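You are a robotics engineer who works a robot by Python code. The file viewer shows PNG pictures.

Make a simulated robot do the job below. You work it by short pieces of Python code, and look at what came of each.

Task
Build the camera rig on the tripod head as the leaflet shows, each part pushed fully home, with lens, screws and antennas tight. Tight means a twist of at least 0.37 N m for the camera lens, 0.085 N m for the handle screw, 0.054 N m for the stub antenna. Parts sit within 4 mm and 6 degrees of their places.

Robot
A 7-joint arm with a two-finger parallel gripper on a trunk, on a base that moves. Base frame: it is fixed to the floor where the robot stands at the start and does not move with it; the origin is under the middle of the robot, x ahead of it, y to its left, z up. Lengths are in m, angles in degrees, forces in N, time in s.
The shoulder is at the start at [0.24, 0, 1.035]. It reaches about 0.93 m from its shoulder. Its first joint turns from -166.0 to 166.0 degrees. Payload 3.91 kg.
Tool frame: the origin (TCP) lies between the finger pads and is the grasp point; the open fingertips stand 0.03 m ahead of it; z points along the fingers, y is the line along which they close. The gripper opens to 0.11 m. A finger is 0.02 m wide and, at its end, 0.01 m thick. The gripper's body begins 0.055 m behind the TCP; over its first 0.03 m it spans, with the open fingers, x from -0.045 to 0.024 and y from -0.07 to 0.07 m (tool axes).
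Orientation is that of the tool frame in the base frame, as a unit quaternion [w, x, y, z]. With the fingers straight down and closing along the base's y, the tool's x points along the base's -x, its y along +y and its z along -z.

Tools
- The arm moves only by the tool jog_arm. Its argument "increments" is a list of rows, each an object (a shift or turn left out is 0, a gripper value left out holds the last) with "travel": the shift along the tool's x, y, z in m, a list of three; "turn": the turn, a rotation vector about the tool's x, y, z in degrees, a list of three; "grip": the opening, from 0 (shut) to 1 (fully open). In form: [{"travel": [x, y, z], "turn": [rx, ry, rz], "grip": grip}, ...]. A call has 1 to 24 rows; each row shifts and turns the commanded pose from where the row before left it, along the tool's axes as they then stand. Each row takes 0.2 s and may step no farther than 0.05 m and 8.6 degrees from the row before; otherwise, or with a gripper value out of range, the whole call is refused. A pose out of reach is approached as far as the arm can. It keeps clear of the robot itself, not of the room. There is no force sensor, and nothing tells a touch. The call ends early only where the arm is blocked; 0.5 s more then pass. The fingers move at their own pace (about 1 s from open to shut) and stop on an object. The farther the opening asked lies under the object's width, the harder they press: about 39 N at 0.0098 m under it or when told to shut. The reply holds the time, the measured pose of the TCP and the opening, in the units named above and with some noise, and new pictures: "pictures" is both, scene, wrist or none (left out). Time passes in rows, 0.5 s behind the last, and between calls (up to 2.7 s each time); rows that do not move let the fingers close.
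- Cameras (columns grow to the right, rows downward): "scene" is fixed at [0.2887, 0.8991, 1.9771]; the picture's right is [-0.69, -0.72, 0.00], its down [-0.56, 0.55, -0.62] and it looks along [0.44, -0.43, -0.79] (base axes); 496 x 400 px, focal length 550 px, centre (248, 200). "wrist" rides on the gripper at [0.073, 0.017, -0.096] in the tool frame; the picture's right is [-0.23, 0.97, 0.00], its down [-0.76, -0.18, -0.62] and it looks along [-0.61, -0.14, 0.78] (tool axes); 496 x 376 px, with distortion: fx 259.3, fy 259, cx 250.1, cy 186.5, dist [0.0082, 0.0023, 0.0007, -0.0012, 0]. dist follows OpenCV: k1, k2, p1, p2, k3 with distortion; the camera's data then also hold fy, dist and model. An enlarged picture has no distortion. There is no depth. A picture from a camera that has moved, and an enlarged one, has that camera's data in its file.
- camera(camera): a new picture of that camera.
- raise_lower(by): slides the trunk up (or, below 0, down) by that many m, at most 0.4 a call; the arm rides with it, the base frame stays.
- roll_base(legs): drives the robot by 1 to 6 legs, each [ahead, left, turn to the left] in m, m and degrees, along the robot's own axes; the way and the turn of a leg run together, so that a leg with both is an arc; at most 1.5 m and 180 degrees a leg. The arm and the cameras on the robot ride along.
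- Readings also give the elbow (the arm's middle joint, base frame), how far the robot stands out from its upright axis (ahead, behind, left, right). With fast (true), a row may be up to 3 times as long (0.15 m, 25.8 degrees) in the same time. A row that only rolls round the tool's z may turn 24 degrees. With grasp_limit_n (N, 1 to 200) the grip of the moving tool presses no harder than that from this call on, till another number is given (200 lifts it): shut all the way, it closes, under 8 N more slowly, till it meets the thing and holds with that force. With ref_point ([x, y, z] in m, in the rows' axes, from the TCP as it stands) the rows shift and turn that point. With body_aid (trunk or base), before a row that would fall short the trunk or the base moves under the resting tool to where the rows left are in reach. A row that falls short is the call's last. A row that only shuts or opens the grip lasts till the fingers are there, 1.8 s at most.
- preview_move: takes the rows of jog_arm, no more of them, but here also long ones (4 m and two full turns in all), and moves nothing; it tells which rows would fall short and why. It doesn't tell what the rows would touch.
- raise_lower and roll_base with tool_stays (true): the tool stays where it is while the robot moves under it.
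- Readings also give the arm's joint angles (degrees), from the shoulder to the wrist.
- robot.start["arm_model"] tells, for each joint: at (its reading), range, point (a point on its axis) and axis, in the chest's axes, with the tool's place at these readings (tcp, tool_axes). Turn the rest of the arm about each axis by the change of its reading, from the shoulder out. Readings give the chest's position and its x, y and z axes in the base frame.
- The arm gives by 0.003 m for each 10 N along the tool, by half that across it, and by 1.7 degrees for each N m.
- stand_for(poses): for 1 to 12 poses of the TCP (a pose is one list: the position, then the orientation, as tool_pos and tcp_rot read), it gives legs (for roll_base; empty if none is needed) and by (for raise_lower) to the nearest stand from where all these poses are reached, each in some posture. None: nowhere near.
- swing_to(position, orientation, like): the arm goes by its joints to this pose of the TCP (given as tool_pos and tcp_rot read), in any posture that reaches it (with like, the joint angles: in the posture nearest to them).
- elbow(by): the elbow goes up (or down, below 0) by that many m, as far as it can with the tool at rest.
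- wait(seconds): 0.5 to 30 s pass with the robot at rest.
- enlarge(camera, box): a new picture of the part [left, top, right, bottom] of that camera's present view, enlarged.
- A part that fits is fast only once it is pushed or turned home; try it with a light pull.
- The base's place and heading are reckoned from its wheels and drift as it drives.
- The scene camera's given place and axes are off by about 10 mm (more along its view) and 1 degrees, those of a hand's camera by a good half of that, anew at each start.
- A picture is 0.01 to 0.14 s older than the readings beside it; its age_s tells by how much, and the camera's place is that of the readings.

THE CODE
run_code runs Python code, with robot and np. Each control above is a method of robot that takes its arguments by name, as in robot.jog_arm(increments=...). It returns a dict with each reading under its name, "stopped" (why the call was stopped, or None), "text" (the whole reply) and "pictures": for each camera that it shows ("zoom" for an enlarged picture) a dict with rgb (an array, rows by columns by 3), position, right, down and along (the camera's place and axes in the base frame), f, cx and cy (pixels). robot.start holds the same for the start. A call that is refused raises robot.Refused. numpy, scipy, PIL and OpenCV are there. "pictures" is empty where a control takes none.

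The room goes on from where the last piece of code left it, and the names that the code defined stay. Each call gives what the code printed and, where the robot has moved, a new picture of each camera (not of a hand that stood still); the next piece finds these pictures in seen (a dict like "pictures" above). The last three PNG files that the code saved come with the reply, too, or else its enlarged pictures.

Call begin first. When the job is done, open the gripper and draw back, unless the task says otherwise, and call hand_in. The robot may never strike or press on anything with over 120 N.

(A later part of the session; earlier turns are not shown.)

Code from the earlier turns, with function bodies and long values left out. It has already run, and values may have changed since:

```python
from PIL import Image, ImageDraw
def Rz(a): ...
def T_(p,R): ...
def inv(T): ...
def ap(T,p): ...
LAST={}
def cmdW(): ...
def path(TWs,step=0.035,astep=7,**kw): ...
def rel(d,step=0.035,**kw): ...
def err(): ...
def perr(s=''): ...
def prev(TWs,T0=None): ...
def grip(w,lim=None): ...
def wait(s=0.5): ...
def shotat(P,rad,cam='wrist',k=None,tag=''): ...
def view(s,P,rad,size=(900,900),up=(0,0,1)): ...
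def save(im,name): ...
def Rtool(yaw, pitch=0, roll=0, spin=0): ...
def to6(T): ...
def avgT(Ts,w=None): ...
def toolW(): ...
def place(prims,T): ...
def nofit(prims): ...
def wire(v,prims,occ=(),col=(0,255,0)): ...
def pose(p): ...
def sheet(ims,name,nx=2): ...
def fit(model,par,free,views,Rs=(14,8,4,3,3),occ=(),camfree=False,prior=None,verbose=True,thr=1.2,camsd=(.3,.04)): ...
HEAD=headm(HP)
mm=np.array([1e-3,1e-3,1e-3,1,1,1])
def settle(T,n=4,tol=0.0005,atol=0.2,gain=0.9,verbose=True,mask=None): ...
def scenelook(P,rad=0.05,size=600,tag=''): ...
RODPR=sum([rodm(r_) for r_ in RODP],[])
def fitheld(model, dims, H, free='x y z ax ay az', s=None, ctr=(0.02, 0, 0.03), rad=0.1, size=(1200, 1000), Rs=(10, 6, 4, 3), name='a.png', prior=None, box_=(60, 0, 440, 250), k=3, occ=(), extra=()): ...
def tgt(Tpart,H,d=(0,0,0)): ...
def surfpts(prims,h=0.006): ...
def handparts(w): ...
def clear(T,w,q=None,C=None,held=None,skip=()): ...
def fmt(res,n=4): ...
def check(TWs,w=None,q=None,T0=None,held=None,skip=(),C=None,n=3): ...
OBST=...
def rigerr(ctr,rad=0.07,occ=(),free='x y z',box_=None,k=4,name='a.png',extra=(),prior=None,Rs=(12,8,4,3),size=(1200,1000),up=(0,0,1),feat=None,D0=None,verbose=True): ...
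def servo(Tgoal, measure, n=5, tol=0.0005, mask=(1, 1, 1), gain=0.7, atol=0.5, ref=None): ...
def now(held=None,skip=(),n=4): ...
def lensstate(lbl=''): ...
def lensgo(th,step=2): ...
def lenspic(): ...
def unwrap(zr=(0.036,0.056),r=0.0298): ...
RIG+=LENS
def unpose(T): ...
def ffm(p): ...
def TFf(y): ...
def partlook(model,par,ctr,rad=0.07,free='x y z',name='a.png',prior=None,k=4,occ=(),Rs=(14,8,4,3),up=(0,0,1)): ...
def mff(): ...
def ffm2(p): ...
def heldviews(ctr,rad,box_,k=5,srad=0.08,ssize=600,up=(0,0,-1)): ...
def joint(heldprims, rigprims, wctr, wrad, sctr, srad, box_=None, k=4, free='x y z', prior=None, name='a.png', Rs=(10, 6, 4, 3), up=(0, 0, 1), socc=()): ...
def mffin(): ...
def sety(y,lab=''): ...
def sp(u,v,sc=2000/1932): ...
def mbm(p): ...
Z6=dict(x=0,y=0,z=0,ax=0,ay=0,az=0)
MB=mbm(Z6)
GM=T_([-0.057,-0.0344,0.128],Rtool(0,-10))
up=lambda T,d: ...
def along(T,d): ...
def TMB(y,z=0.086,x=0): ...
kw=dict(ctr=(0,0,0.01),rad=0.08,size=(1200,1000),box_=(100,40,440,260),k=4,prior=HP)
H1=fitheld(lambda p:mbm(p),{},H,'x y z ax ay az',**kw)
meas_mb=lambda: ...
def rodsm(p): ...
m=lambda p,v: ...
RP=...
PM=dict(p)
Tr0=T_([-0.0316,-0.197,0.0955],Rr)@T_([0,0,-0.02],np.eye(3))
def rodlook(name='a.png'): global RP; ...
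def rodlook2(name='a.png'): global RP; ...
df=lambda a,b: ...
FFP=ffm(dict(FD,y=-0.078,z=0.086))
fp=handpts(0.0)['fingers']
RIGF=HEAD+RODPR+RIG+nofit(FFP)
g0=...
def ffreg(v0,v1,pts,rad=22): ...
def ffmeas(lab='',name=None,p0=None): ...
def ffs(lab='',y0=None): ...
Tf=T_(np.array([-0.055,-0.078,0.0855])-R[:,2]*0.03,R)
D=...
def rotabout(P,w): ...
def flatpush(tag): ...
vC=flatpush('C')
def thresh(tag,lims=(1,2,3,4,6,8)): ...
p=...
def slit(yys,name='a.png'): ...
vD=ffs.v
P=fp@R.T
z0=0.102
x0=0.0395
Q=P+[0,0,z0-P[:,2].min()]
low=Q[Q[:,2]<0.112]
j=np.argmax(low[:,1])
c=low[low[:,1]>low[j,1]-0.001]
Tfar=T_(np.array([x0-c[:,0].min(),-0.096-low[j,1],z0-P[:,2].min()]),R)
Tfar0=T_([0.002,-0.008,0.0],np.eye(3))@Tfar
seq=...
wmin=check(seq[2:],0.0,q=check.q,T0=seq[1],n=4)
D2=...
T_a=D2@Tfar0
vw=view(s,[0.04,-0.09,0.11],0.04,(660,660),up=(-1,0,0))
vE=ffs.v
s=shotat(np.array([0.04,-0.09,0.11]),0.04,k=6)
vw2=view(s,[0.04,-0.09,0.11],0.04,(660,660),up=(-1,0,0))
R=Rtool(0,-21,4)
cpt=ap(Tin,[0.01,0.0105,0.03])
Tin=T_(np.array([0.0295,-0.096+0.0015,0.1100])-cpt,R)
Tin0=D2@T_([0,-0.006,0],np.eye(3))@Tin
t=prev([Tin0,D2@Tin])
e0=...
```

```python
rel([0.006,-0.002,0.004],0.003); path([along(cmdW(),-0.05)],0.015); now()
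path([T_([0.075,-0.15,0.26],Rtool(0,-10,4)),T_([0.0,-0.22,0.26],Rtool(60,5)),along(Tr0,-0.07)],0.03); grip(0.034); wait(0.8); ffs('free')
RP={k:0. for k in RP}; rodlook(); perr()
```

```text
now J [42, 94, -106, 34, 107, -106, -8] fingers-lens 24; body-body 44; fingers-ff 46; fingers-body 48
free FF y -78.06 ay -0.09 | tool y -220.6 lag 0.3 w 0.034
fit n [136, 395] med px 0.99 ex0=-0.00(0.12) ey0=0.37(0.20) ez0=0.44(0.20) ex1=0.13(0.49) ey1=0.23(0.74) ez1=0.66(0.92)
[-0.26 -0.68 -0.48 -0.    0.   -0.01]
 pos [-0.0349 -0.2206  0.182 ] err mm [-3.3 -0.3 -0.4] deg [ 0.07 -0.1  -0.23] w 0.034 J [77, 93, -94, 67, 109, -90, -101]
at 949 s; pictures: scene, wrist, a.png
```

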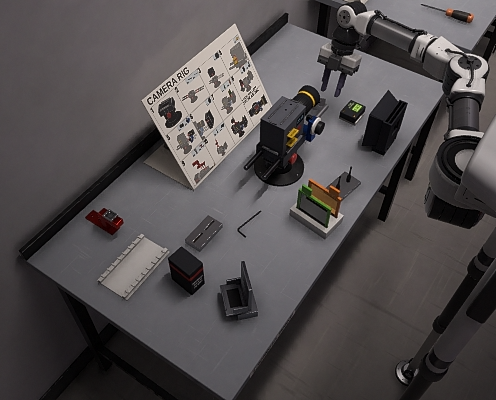

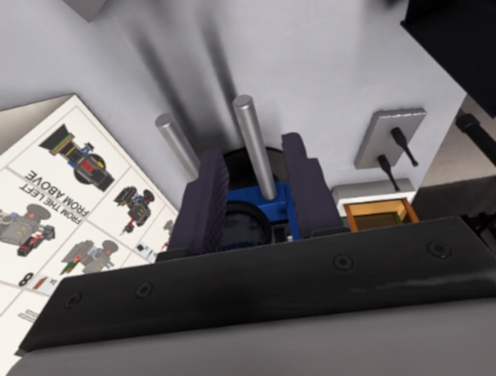

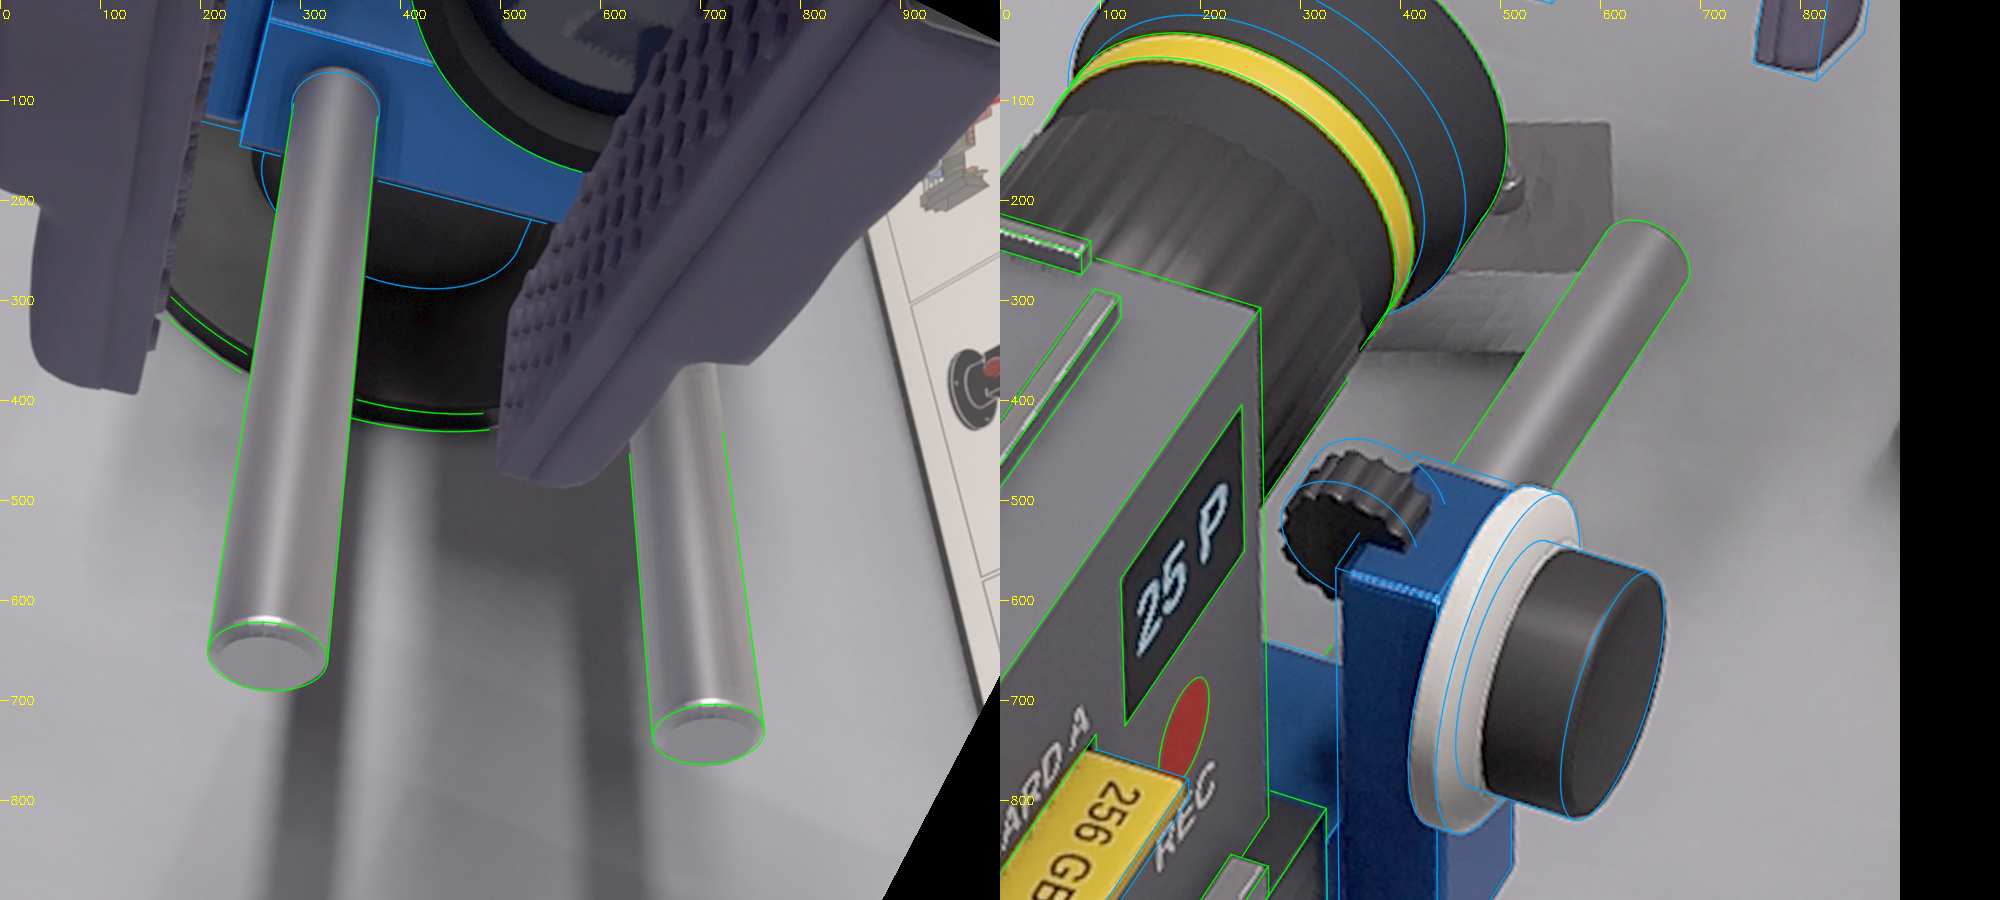

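```python
Tg=pose(PM)@GM
seq=[up(cmdW(),0.06),T_([-0.19,-0.30,0.25],Rtool(90,-5))]; print(prev(seq+[along(Tg,-0.065),Tg]))
path(seq); grip(0.092,200); path([along(Tg,-0.065)],0.03,7); wait(0.6); perr()
p=partlook(mbm,dict(PM,z=0),ap(pose(PM),[-0.03,-0.03,0.11]),0.09,'x y z az',prior={'z':0.5,'az':1},Rs=(14,8,4,3),name=None)
assert abs(p['x']-PM['x'])+abs(p['y']-PM['y'])<0.004
PM=dict(p); Tg=pose(PM)@GM
path([Tg],0.015,5); wait(0.5); settle(Tg,3,0.0007,0.3)
print(grip(0.074),grip(0.065)); print(grip(0.057)); wait(0.6); perr()
H1=fitheld(lambda p:mbm(p),{},inv(toolW())@pose(PM),'x y z ax ay az',**kw)
rel([0,0,0.008],0.003); wait(0.6)
H2=fitheld(lambda p:mbm(p),{},H1,'x y z ax ay az',**kw)
```

```text
every row is in reach
 pos [-0.2051 -0.3078  0.191 ] err mm [-1.3  2.8 -1.1] deg [-0.08  0.15 -0.11] w 0.0918 J [105, 100, -98, 97, 89, -79, -98]
fit n [159] med px 0.27 x=-238.13(0.05) y=-265.00(0.07) z=0.33(0.22) az=90.45(0.08)
Traceback (most recent call last):
  File "code165", line 4, in <module>
    p=partlook(mbm,dict(PM,z=0),ap(pose(PM),[-0.03,-0.03,0.11]),0.09,'x y z az',prior={'z':0.5,'az':1},Rs=(14,8,4,3),name=None)
  File "code97", line 15, in partlook
    p=fit(model,par,free,[v],Rs=Rs,prior=prior or {'z':0.5},occ=occ); save(v.draw(0.55,wire(v,model(p),occ)),name); partlook.v=v; return p
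                                                                      ~~~~^^^^^^^^^^^^^^^^^^^^^^^^^^^^^^^^^^^^^^^^
ValueError: unknown file extension:
at 954 s; pictures: scene, wrist, 3240_zoom.png, 3241_zoom.png, 3242_zoom.png
```

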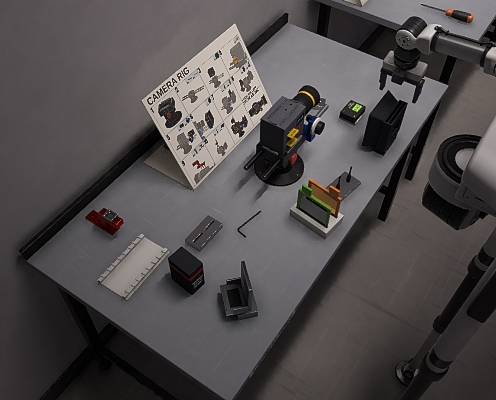

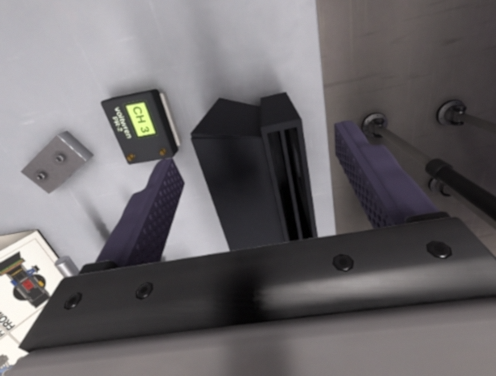

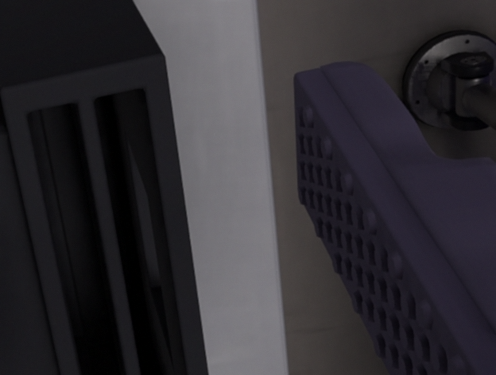

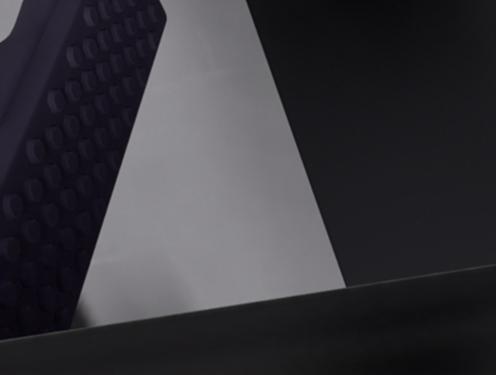

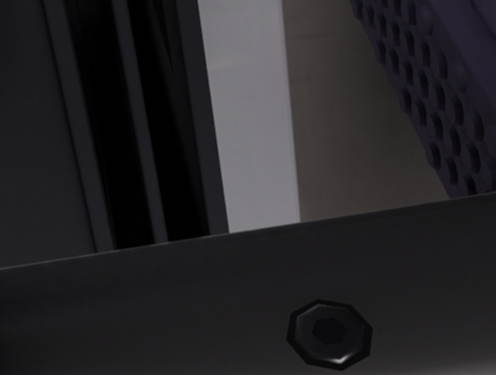

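```python
_save0=save
def save(im,name):
    if name: Image.fromarray(im).save(name)
PM=dict(PM,x=-0.23813,y=-0.2650,z=0.0003,az=90.45); Tg=pose(PM)@GM
path([Tg],0.015,5); wait(0.5); settle(Tg,3,0.0007,0.3)
print(grip(0.074),grip(0.065)); print(grip(0.057)); wait(0.6); perr()
H1=fitheld(lambda p:mbm(p),{},inv(toolW())@pose(PM),'x y z ax ay az',name=None,**kw)
rel([0,0,0.008],0.003); wait(0.6)
H2=fitheld(lambda p:mbm(p),{},H1,'x y z ax ay az',name=None,**kw)
assert np.abs(to6(inv(H1)@H2)/mm).max()<1.0
MH=avgT([H1,H2]); heldm=surfpts(place(MB,MH)); OBST.pop('matte')
path([up(cmdW(),0.10)],0.015,5)
path([tgt(T_([-0.10,-0.27,0.11],Rz(30)),MH),tgt(TMB(-0.245,0.095),MH),tgt(TMB(-0.230),MH),tgt(TMB(-0.221),MH)],0.015,4); wait(0.8); perr(); now(heldm)
refm=ap(MH,[0,0,0.013])
D=servo(tgt(TMB(-0.2185),MH),meas_mb,4,0.0005,(1,0,1),0.7,0.4,refm)
```

```text
settled 3 [-0.61  0.22 -0.29] [ 0.1  -0.06 -0.05]
0.0735 0.069
0.0689
 pos [-0.2029 -0.322   0.1286] err mm [-2.1  0.9 -0.7] deg [ 0.06 -0.18  0.06] w 0.0689 J [103, 96, -103, 94, 85, -75, -98]
fit n [105] med px 0.22 x=-0.50(0.18) y=-0.02(0.28) z=-0.58(0.37) ax=-0.04(0.10) ay=-0.04(0.08) az=0.58(0.24)
fit n [104] med px 0.28 x=-0.05(0.18) y=0.02(0.29) z=0.13(0.36) ax=-0.05(0.10) ay=-0.02(0.08) az=0.09(0.24)
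 pos [-0.0603 -0.2559  0.2135] err mm [-3.3 -0.6 -1.3] deg [-0.03 -0.15 -0.44] w 0.0689 J [76, 101, -101, 69, 103, -94, -8]
   now J [76, 101, -101, 69, 103, -94, -8] held-rods 7; held-receiver 40; held-screws 55; fingers-lens 58
fit n [120, 642] med px 0.59 x=0.16(0.06) y=0.51(0.07) z=0.44(0.11) ay=0.13(0.06) az=0.09(0.05) sx=0.01(0.13) sy=0.06(0.25) sz=-0.42(0.25)
  servo 0 err mm [2.63 3.06 0.74] [0.03 0.02 0.35]
fit n [115, 643] med px 0.57 x=0.78(0.06) y=0.40(0.07) z=0.18(0.10) ay=0.07(0.06) az=0.03(0.05) sx=-0.00(0.13) sy=0.10(0.25) sz=-0.40(0.25)
  servo 1 err mm [-0.31 -0.01  0.08] [ 0.12 -0.23 -0.13]
at 973 s; pictures: scene, wrist, a.png
```

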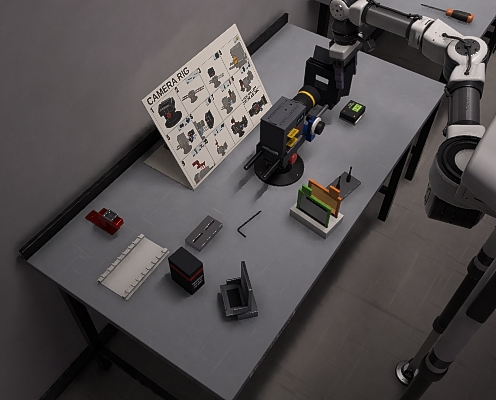

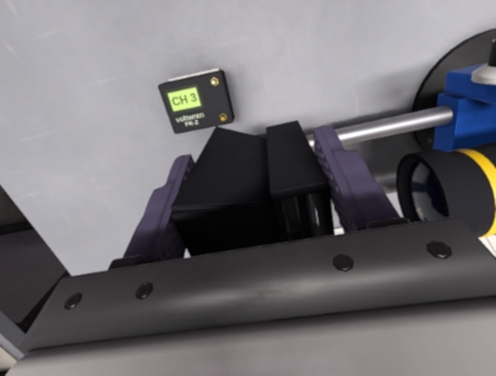

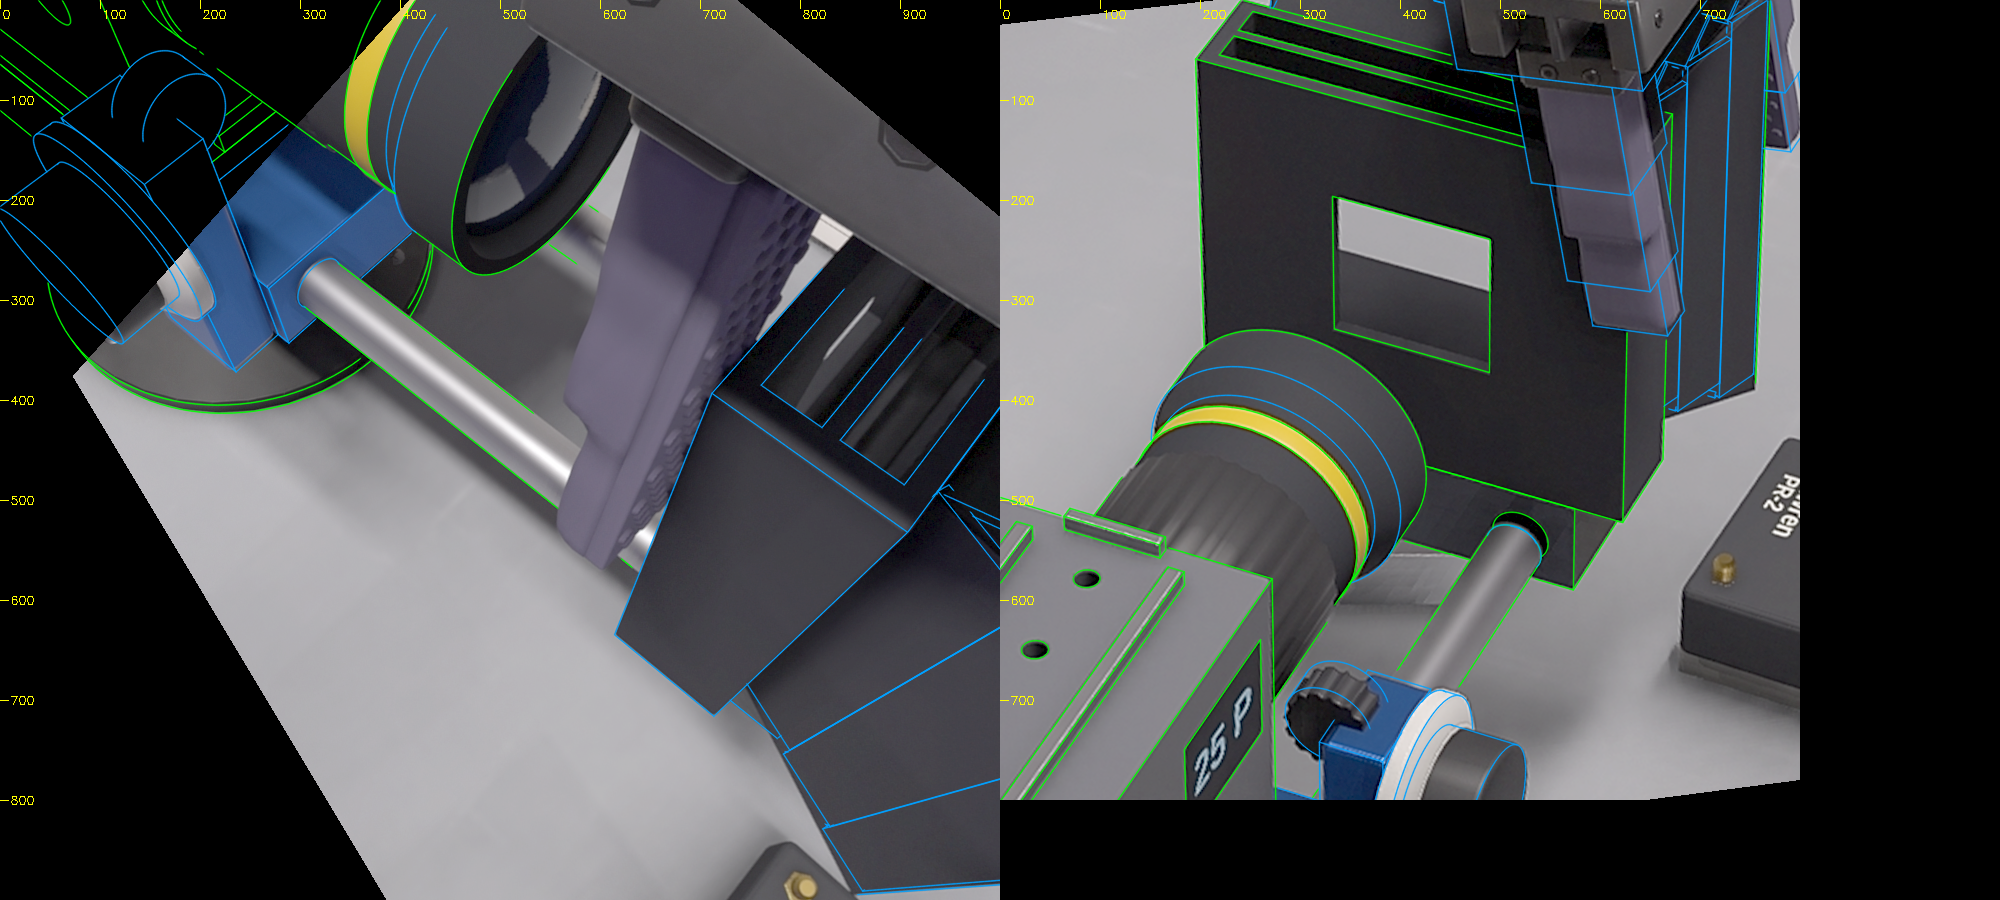

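```python
def mbs(lab='',held=True,p0=None,free='y ax',name=None):
    p0=unpose(toolW()@MH) if held else p0
    v_=scenelook((0,p0['y']-0.01,0.16),0.10,800); hand=nofit(place([q for n in handparts(LAST['gripper_width']).values() for q in n],toolW()))
    m=lambda p: mbm(p)+nofit(HEAD+RIG+RODPR+FFP)+hand
    q=dict(p0); q.update(x=0,z=0.086,ay=0) if not held else None
    p=fit(m,q,'x y ax az' if free=='all' else free,[v_],Rs=(10,6,4,3),verbose=False); mbs.v=v_; mbs.p=p
    if name: save(v_.draw(0.5,wire(v_,m(p)+RODPR)),name)
    e,a=err(); print(lab,'box x %.2f y %.2f ax %.2f az %.2f'%(p['x']*1e3,p['y']*1e3,p['ax'],p['az']),'| by tool y %.1f ax %.2f'%(p0['y']*1e3,p0['ax']),'| err',e.round(1),a.round(2),'w',LAST['gripper_width']); return p,p0
mbs('start',free='all')
for i in range(7):
    rel([0,0.002,0],0.002); wait(0.5); p,p0=mbs('step %d'%i,free='all',name='a.png')
    if err()[0][1]<-0.0028*1e3 or abs(p['ax']-p0['ax'])>1.0 or p['ax']<-1.2: print('resistance'); break
```

```text
start box x 0.21 y -218.24 ax -0.27 az 0.15 | by tool y -218.9 ax -0.12 | err [-2.9 -0.4 -0.8] [-0.15  0.13 -0.25] w 0.0689
step 0 box x 0.03 y -215.86 ax -0.30 az 0.14 | by tool y -215.3 ax -0.06 | err [-3.3  1.1 -1.1] [-0.09  0.1  -0.28] w 0.0689
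step 1 box x 0.24 y -214.32 ax -0.53 az 0.04 | by tool y -215.4 ax -0.25 | err [-2.5 -0.5 -1.1] [-0.28 -0.04 -0.32] w 0.0689
step 2 box x 0.75 y -215.09 ax -1.14 az -0.09 | by tool y -214.4 ax -0.66 | err [-2.6 -0.4 -1.3] [-0.68 -0.03 -0.54] w 0.0689
step 3 box x 0.87 y -214.96 ax -1.38 az -0.21 | by tool y -214.7 ax -1.09 | err [-3.  -1.7 -0.8] [-1.11  0.02 -0.58] w 0.0689
resistance
at 977 s; pictures: scene, wrist, a.png
```

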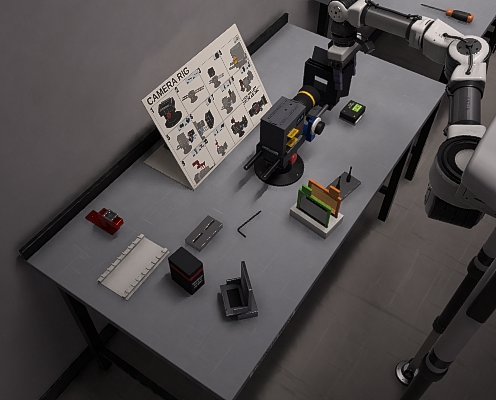

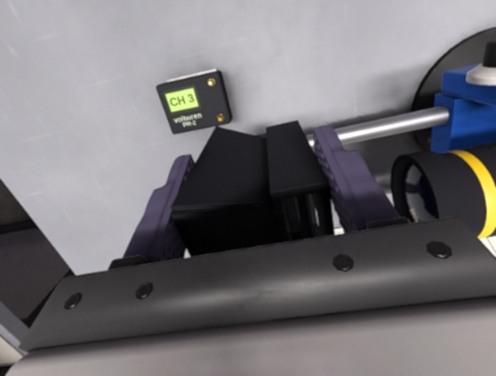

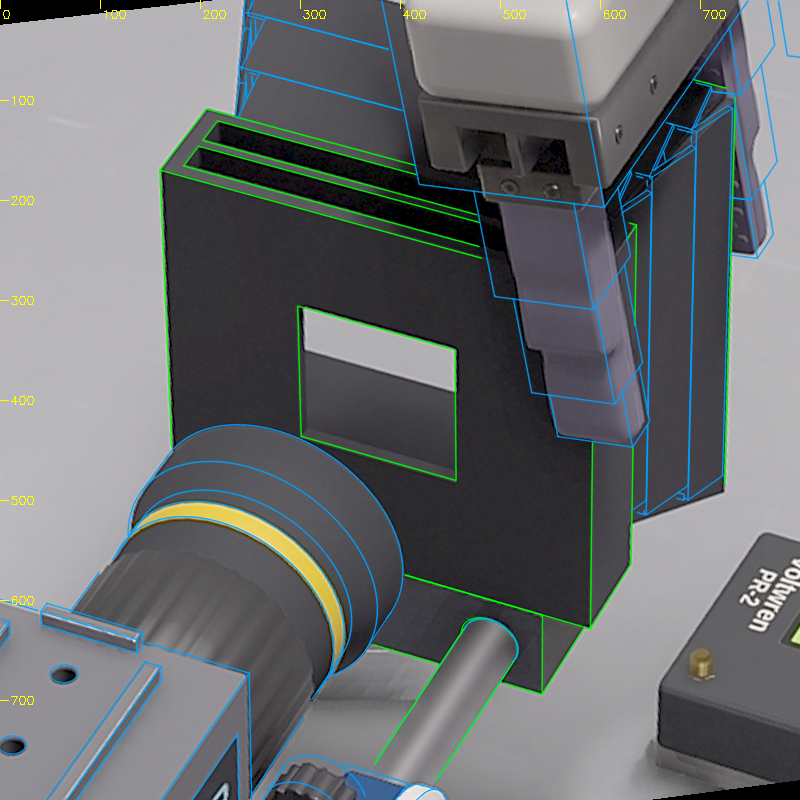

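```python
rel([0,-0.003,0],0.002); wait(0.5); mbs('eased',free='all')
va=scenelook((-0.03,-0.213,0.099),0.02,660)
rel([-0.0008,0,0],0.002); wait(0.5); mbs('x-',free='all')
vb=scenelook((-0.03,-0.213,0.099),0.02,660)
sheet([va.draw(0.45),vb.draw(0.45),vb.draw(0.45,wire(vb,mbm(mbs.p)+RODPR))],'a.png',3)
```

```text
eased box x 0.67 y -214.06 ax -0.79 az -0.03 | by tool y -214.6 ax -0.48 | err [-2.4 -0.1 -0.5] [-0.5   0.15 -0.4 ] w 0.0689
x- box x 0.71 y -214.37 ax -0.81 az -0.06 | by tool y -214.9 ax -0.61 | err [-2.  -0.1 -0.7] [-0.64  0.11 -0.45] w 0.0689
at 979 s; pictures: scene, wrist, a.png
```

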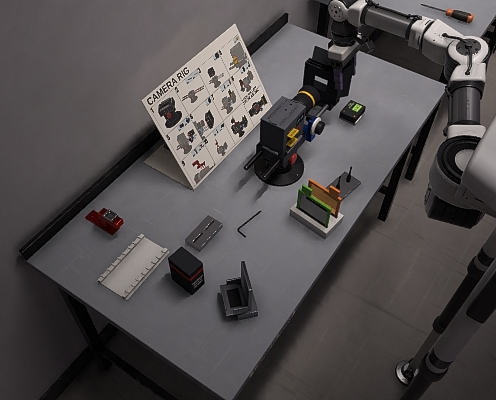

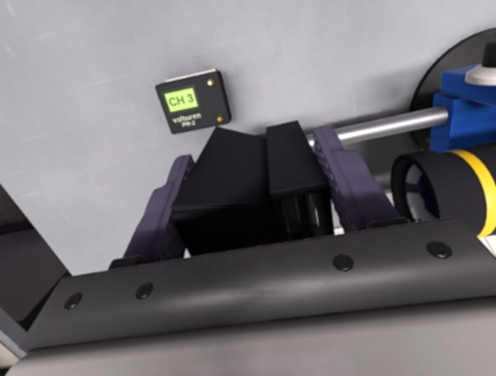

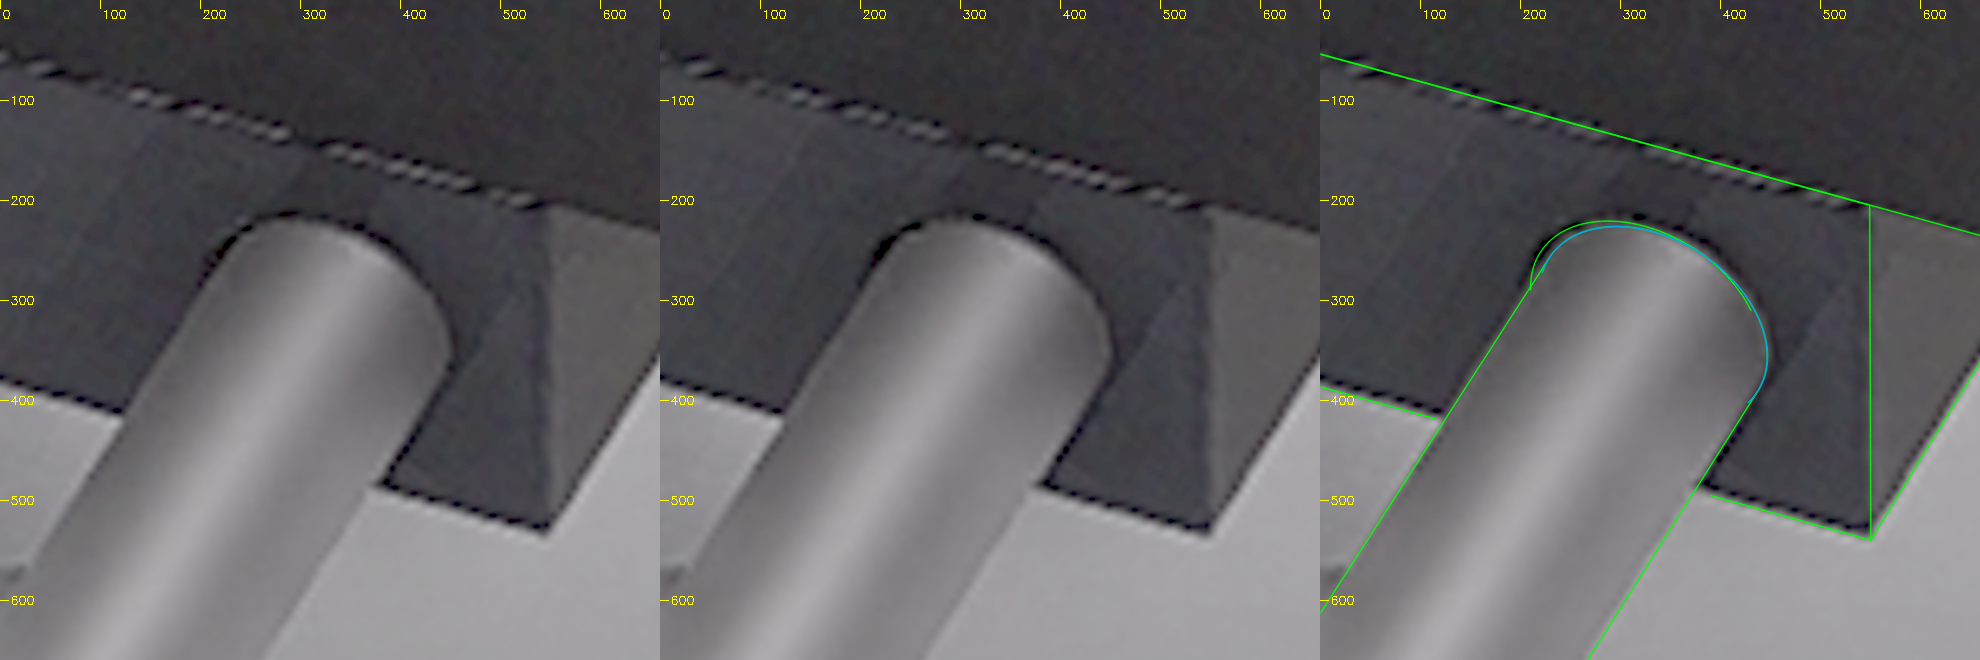

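```python
def mbfull(lab=''):
    T=toolW(); p0=unpose(T@MH)
    vs=scenelook((0,p0['y']-0.01,0.16),0.10,800); hand=nofit(place([q for n in handparts(LAST['gripper_width']).values() for q in n],T))
    m=lambda p: place(mbm(p)+HEAD+RIG+RODPR+nofit(FFP)+hand,T_([p['sx'],p['sy'],p['sz']],np.eye(3)))
    p=fit(m,dict(p0,sx=0,sy=0,sz=-0.0004),'x y z ax ay az sx sy sz',[vs],Rs=(10,6,4,3),prior=dict(x=1,y=0.7,z=0.7,ax=0.5,ay=0.3,az=0.4,sx=.3,sy=.3,sz=.3),verbose=False)
    h=[ap(pose(p),[sg*0.03,0,0.013])-[sg*0.03,0,0.099] for sg in (-1,1)]; e,a=err()
    print(lab,'holes',(h[0]*1e3).round(2),(h[1]*1e3).round(2),'ang',np.round([p['ax'],p['ay'],p['az']],2),'tool-y %.1f z %.1f'%(p0['y']*1e3,(p0['z']-0.086)*1e3),'| err',e.round(1),a.round(2)); return p
p=mbfull('now')
for d in ([-0.0008,0,0],[0,0.001,0.0],[0,0,0.0008],[0,0,-0.0016],[0,0,0.0008]):
    rel(d,0.002); wait(0.5); p=mbfull(str(d))
    if p['y']>-0.2125: break
```

```text
now holes [   0.97 -214.72   -0.42] [   0.97 -214.78   -0.57] ang [-0.77  0.14 -0.06] tool-y -214.9 z -0.4 | err [-2.  -0.1 -0.7] [-0.64  0.11 -0.45]
[-0.0008, 0, 0] holes [   0.24 -214.16    0.  ] [   0.24 -214.24    0.2 ] ang [-0.7  -0.19 -0.07] tool-y -214.1 z 0.1 | err [-2.1  0.5 -0.6] [-0.51 -0.25 -0.48]
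[0, 0.001, 0.0] holes [   0.22 -212.14    0.11] [   0.22 -211.99    0.08] ang [-0.24  0.03  0.13] tool-y -211.8 z 0.1 | err [-1.5  0.5 -0.7] [-0.07 -0.09 -0.22]
at 981 s; pictures: scene, wrist, 3354_zoom.png, 3358_zoom.png, 3359_zoom.png
```

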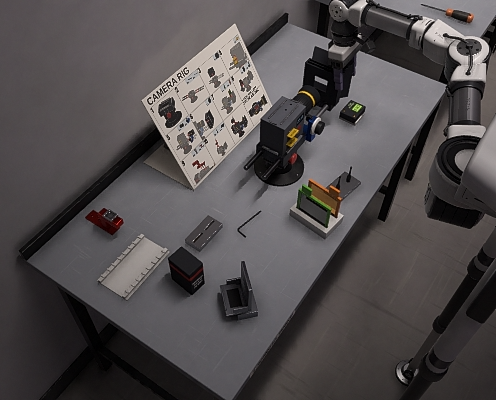

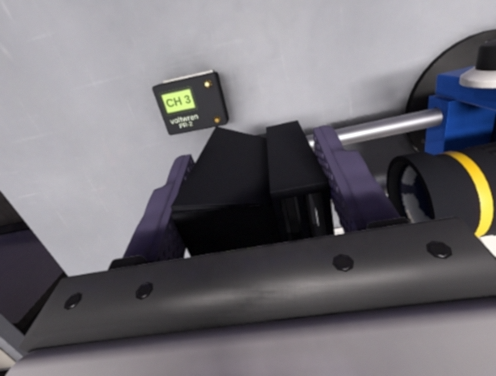

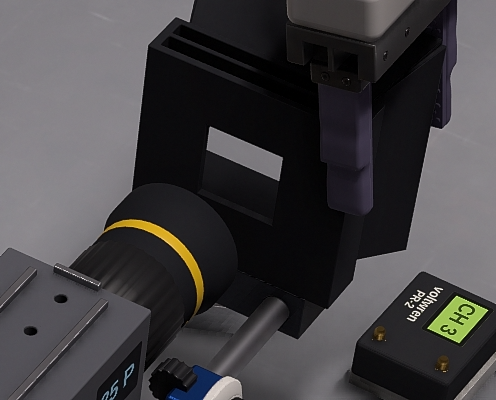

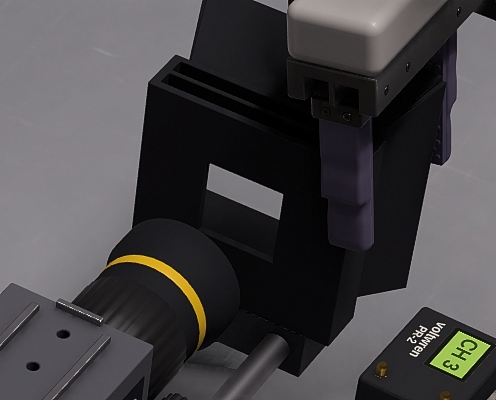

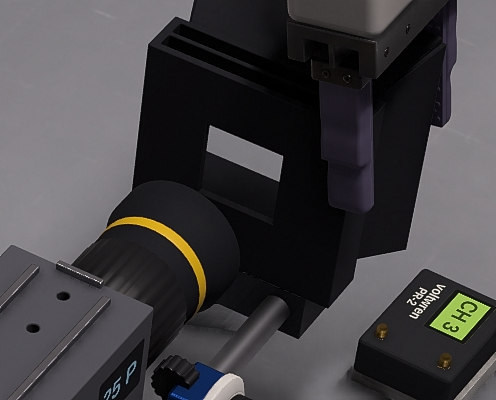

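```python
for i in range(16):
    rel([0,0.004,0],0.004); 
    if i%2==1 or i<3: p=mbfull('s%d'%i)
    u=unpose(toolW()@MH); e,a=err()
    if a[0]<-0.9 or e[1]<-2.5: print('resistance',e,a); break
    if u['y']>-0.161: break
p=mbfull('end'); mbs('end',name='a.png')
```

```text
s0 holes [  -0.11 -208.83    0.43] [  -0.11 -208.75    0.52] ang [-0.37 -0.09  0.08] tool-y -208.3 z 0.2 | err [-2.6  0.2 -0.6] [-0.11 -0.13 -0.32]
s1 holes [   0.02 -204.68    0.07] [   0.02 -204.57    0.16] ang [-0.35 -0.08  0.11] tool-y -204.2 z -0.2 | err [-2.4  0.3 -1. ] [-0.16 -0.16 -0.28]
s2 holes [  -0.37 -200.59    0.43] [  -0.37 -200.51    0.42] ang [-0.31  0.02  0.07] tool-y -200.0 z 0.1 | err [-2.8  0.5 -0.6] [-0.11 -0.04 -0.31]
s3 holes [  -0.55 -196.34    0.42] [  -0.55 -196.11    0.31] ang [-0.29  0.11  0.22] tool-y -195.4 z -0.4 | err [-3.2  1.  -1. ] [-0.12  0.04 -0.18]
s5 holes [  -0.5  -188.75    0.03] [  -0.5  -188.58    0.14] ang [-0.29 -0.1   0.16] tool-y -188.0 z -0.3 | err [-2.6  0.4 -1.1] [-0.13 -0.18 -0.21]
s7 holes [  -0.05 -180.44    0.35] [  -0.05 -180.33    0.38] ang [-0.26 -0.03  0.11] tool-y -179.8 z 0.1 | err [-2.5  0.5 -0.7] [-0.06 -0.07 -0.24]
s9 holes [   0.03 -173.94    0.38] [   0.02 -173.81    0.49] ang [-0.34 -0.1   0.12] tool-y -173.5 z 0.4 | err [-1.9 -0.9 -0.3] [-0.16 -0.08 -0.26]
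s11 holes [   0.01 -165.25    0.36] [   0.01 -165.11    0.31] ang [-0.34  0.05  0.13] tool-y -165.2 z 0.5 | err [-2.5 -1.  -0.2] [-0.03  0.02 -0.22]
end holes [   0.   -160.88    0.25] [   0.   -160.79    0.18] ang [-0.39  0.06  0.09] tool-y -160.9 z 0.5 | err [-1.8 -0.4 -0.2] [-0.13  0.04 -0.24]
end box x -0.70 y -159.93 ax -1.87 az 0.11 | by tool y -160.9 ax -0.10 | err [-1.8 -0.4 -0.2] [-0.13  0.04 -0.24] w 0.0689
at 988 s; pictures: scene, wrist, a.png
```

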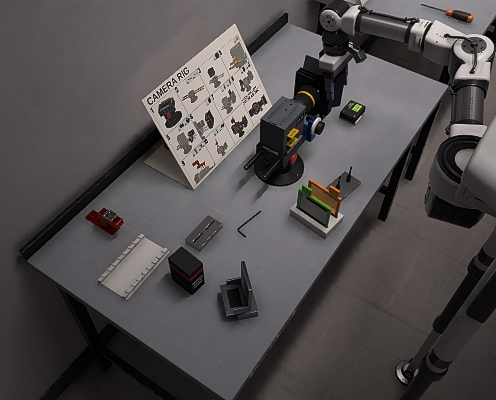

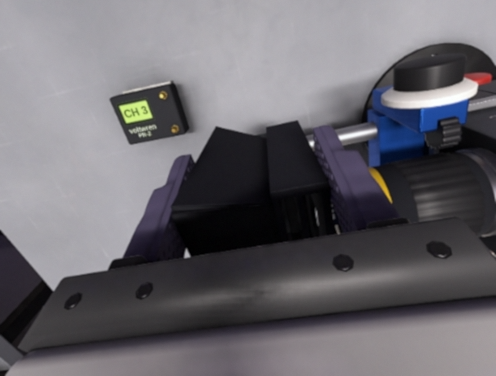

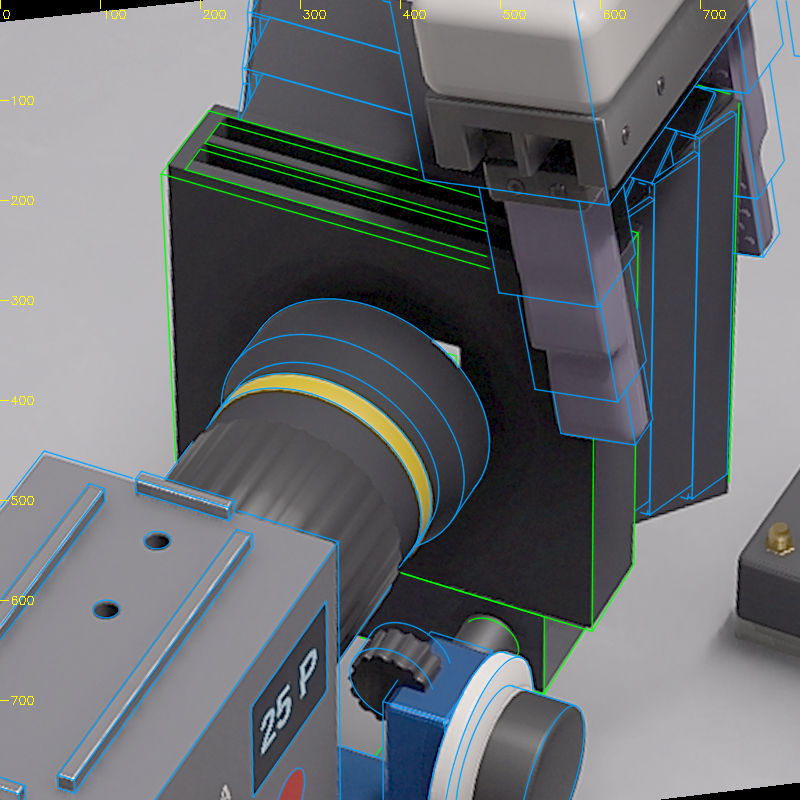

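```python
rotabout(ap(toolW()@MH,[0,-0.02,0.013]),[0.25,0,0])
rel([0,0.004,0],0.003); wait(0.5); p=mbfull('near')
for i in range(10):
    rel([0,0.001,0],0.002); wait(0.5); p=mbfull('s%d'%i)
    e,a=err()
    if e[1]<-2.2 or a[0]<-0.9: break
```

```text
near holes [   0.41 -156.7    -0.  ] [   0.41 -156.62    0.06] ang [-0.11 -0.05  0.07] tool-y -156.7 z 0.2 | err [-1.9  0.1 -0.6] [-0.27 -0.12 -0.27]
s0 holes [   0.39 -155.7     0.18] [   0.39 -155.64    0.11] ang [-0.19  0.07  0.05] tool-y -155.5 z 0.4 | err [-1.   0.3 -0.3] [-0.28 -0.03 -0.31]
s1 holes [   0.39 -155.6     0.23] [   0.39 -155.55    0.18] ang [-0.2   0.05  0.05] tool-y -155.4 z 0.4 | err [-1.  -0.6 -0.3] [-0.27 -0.03 -0.26]
s2 holes [   0.31 -153.88    0.62] [   0.31 -153.91    0.63] ang [-0.4  -0.01 -0.04] tool-y -154.2 z 1.2 | err [-1.8 -0.1  0.6] [-0.37 -0.   -0.33]
s3 holes [   0.4  -152.92    0.26] [   0.4  -152.91    0.35] ang [-0.32 -0.08  0.  ] tool-y -152.8 z 0.3 | err [-1.7 -0.  -0.4] [-0.3  -0.1  -0.19]
s4 holes [   0.34 -152.74    0.28] [   0.34 -152.76    0.33] ang [-0.26 -0.05 -0.02] tool-y -152.5 z 0.4 | err [-1.8 -0.6 -0.4] [-0.32 -0.12 -0.3 ]
s5 holes [   0.35 -152.68    0.27] [   0.35 -152.74    0.3 ] ang [-0.25 -0.03 -0.05] tool-y -152.3 z 0.3 | err [-1.4 -1.3 -0.4] [-0.33 -0.09 -0.38]
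s6 holes [   0.47 -152.81    0.23] [   0.47 -153.15    0.4 ] ang [-0.46 -0.17 -0.33] tool-y -153.0 z 0.6 | err [-1.9 -2.7 -0.2] [-0.37 -0.17 -0.63]
at 996 s; pictures: scene, wrist, 3443_zoom.png, 3447_zoom.png, 3448_zoom.png
```

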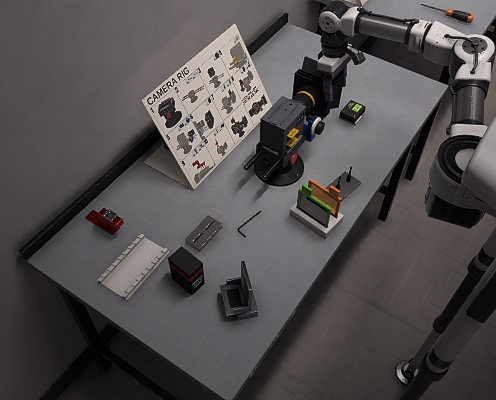

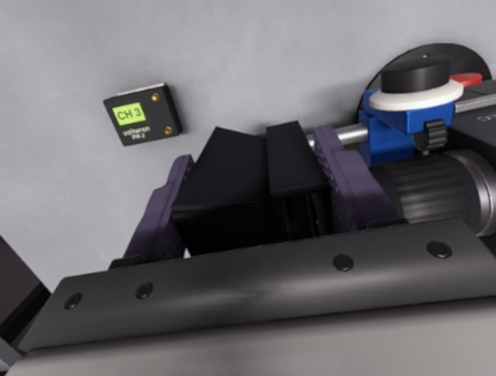

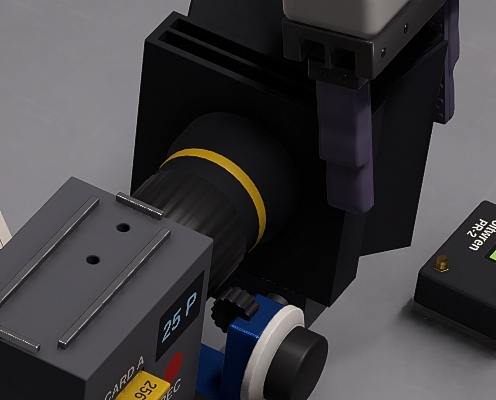

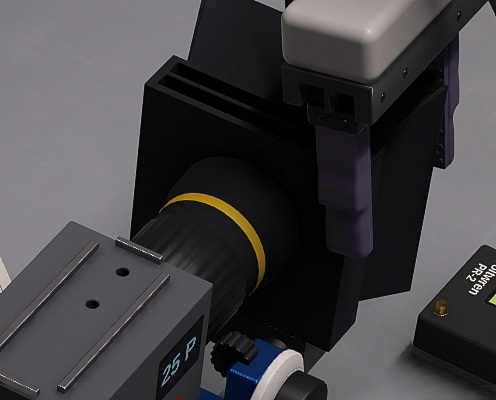

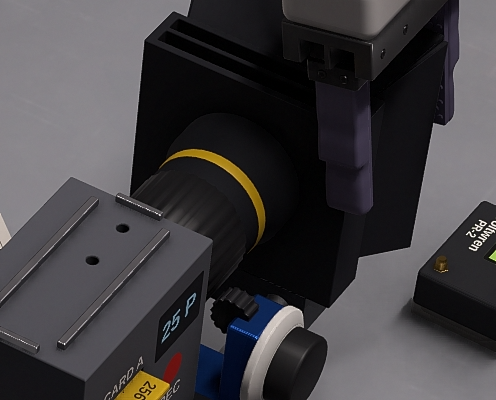

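```python
Pc=(0,-0.1525,0.172)
for i in range(2):
    rotabout(toolW()[:3,3],[0.35,0,0.4]); wait(0.5); p=mbfull('twist')
rel([0,0.001,0],0.002); wait(0.5); p=mbfull('press')
rel([0,-0.0015,0],0.002); rotabout(toolW()[:3,3],[-0.35,0,-0.4]); wait(0.5); p=mbfull('ease')
rel([0,-0.001,0],0.002); rotabout(toolW()[:3,3],[-0.3,0,-0.3]); wait(0.5); p=mbfull('ease')
print(grip(0.084)); wait(0.6)
path([along(cmdW(),-0.075)],0.012); wait(0.6); perr()
def mbfree(lab='',name='a.png',wrist=True):
    global PMB
    vs=scenelook((0,-0.165,0.16),0.10,900); hand=nofit(place([q for n in handparts(LAST['gripper_width']).values() for q in n],toolW())); V=[vs]
    if wrist: s=shotat(np.array([-0.02,-0.16,0.17]),0.10,k=4); V.append(view(s,[-0.02,-0.16,0.17],0.10,(1000,900)))
    m=lambda p,v: place(mbm(p)+HEAD+RIG+RODPR+nofit(FFP)+EXTRA+hand,T_([p['sx'],p['sy'],p['sz']],np.eye(3))) if v is vs else mbm(p)+HEAD+RIG+RODPR+nofit(FFP)+EXTRA
    p=fit(m,dict(PMB,sx=0,sy=0,sz=-0.0004),'x y z ax ay az sx sy sz',V,Rs=(10,6,4,3),prior=dict(x=1,y=2,z=1,ax=1,ay=0.5,az=1,sx=.3,sy=.3,sz=.3),camfree=True,camsd=(0.7,0.06))
    PMB={k:p[k] for k in Z6}; sheet([v.draw(0.5,wire(v,m(p,v))) for v in V],name); mbfree.V=V
EXTRA=[]; PMB=dict(Z6,y=-0.1527,z=0.086); mbfree(); ffs('FF')
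```

```text
twist holes [   0.28 -152.37    0.43] [   0.28 -152.56    0.55] ang [-0.21 -0.12 -0.18] tool-y -152.2 z 0.7 | err [-1.4 -2.3 -0.2] [-0.6  -0.18 -0.92]
twist holes [   0.28 -152.43    0.37] [   0.28 -152.3     0.45] ang [-0.19 -0.07  0.13] tool-y -152.0 z 0.5 | err [-1.1 -2.2 -0.2] [-1.01 -0.07 -0.99]
press holes [   0.23 -152.26    0.5 ] [   0.23 -152.12    0.62] ang [-0.23 -0.12  0.13] tool-y -151.7 z 0.6 | err [-1.1 -2.9 -0.1] [-1.04 -0.07 -0.99]
ease holes [   0.17 -152.13    0.63] [   0.17 -151.95    0.64] ang [-0.17 -0.01  0.18] tool-y -151.6 z 0.6 | err [-1.3 -1.6 -0. ] [-0.56  0.04 -0.57]
ease holes [   0.23 -152.18    0.66] [   0.23 -152.11    0.79] ang [-0.16 -0.12  0.07] tool-y -151.6 z 0.7 | err [-1.3 -0.7 -0.2] [-0.2  -0.15 -0.29]
0.0837
 pos [-0.0442 -0.1832  0.2895] err mm [-1.6  2.9  0.2] deg [-0.23 -0.17 -0.29] w 0.0837 J [74, 107, -95, 76, 108, -99, 1]
fit n [779, 256] med px 0.48 x=0.42(0.11) y=-152.66(0.21) z=86.18(0.15) ax=-0.14(0.09) ay=-0.03(0.05) az=-0.08(0.08) sx=0.12(0.10) sy=-0.05(0.19) sz=-0.48(0.19)
FF FF y -78.06 ay -0.09 | tool y -183.2 lag -2.9 w 0.0837
at 1005 s; pictures: scene, wrist, a.png
```

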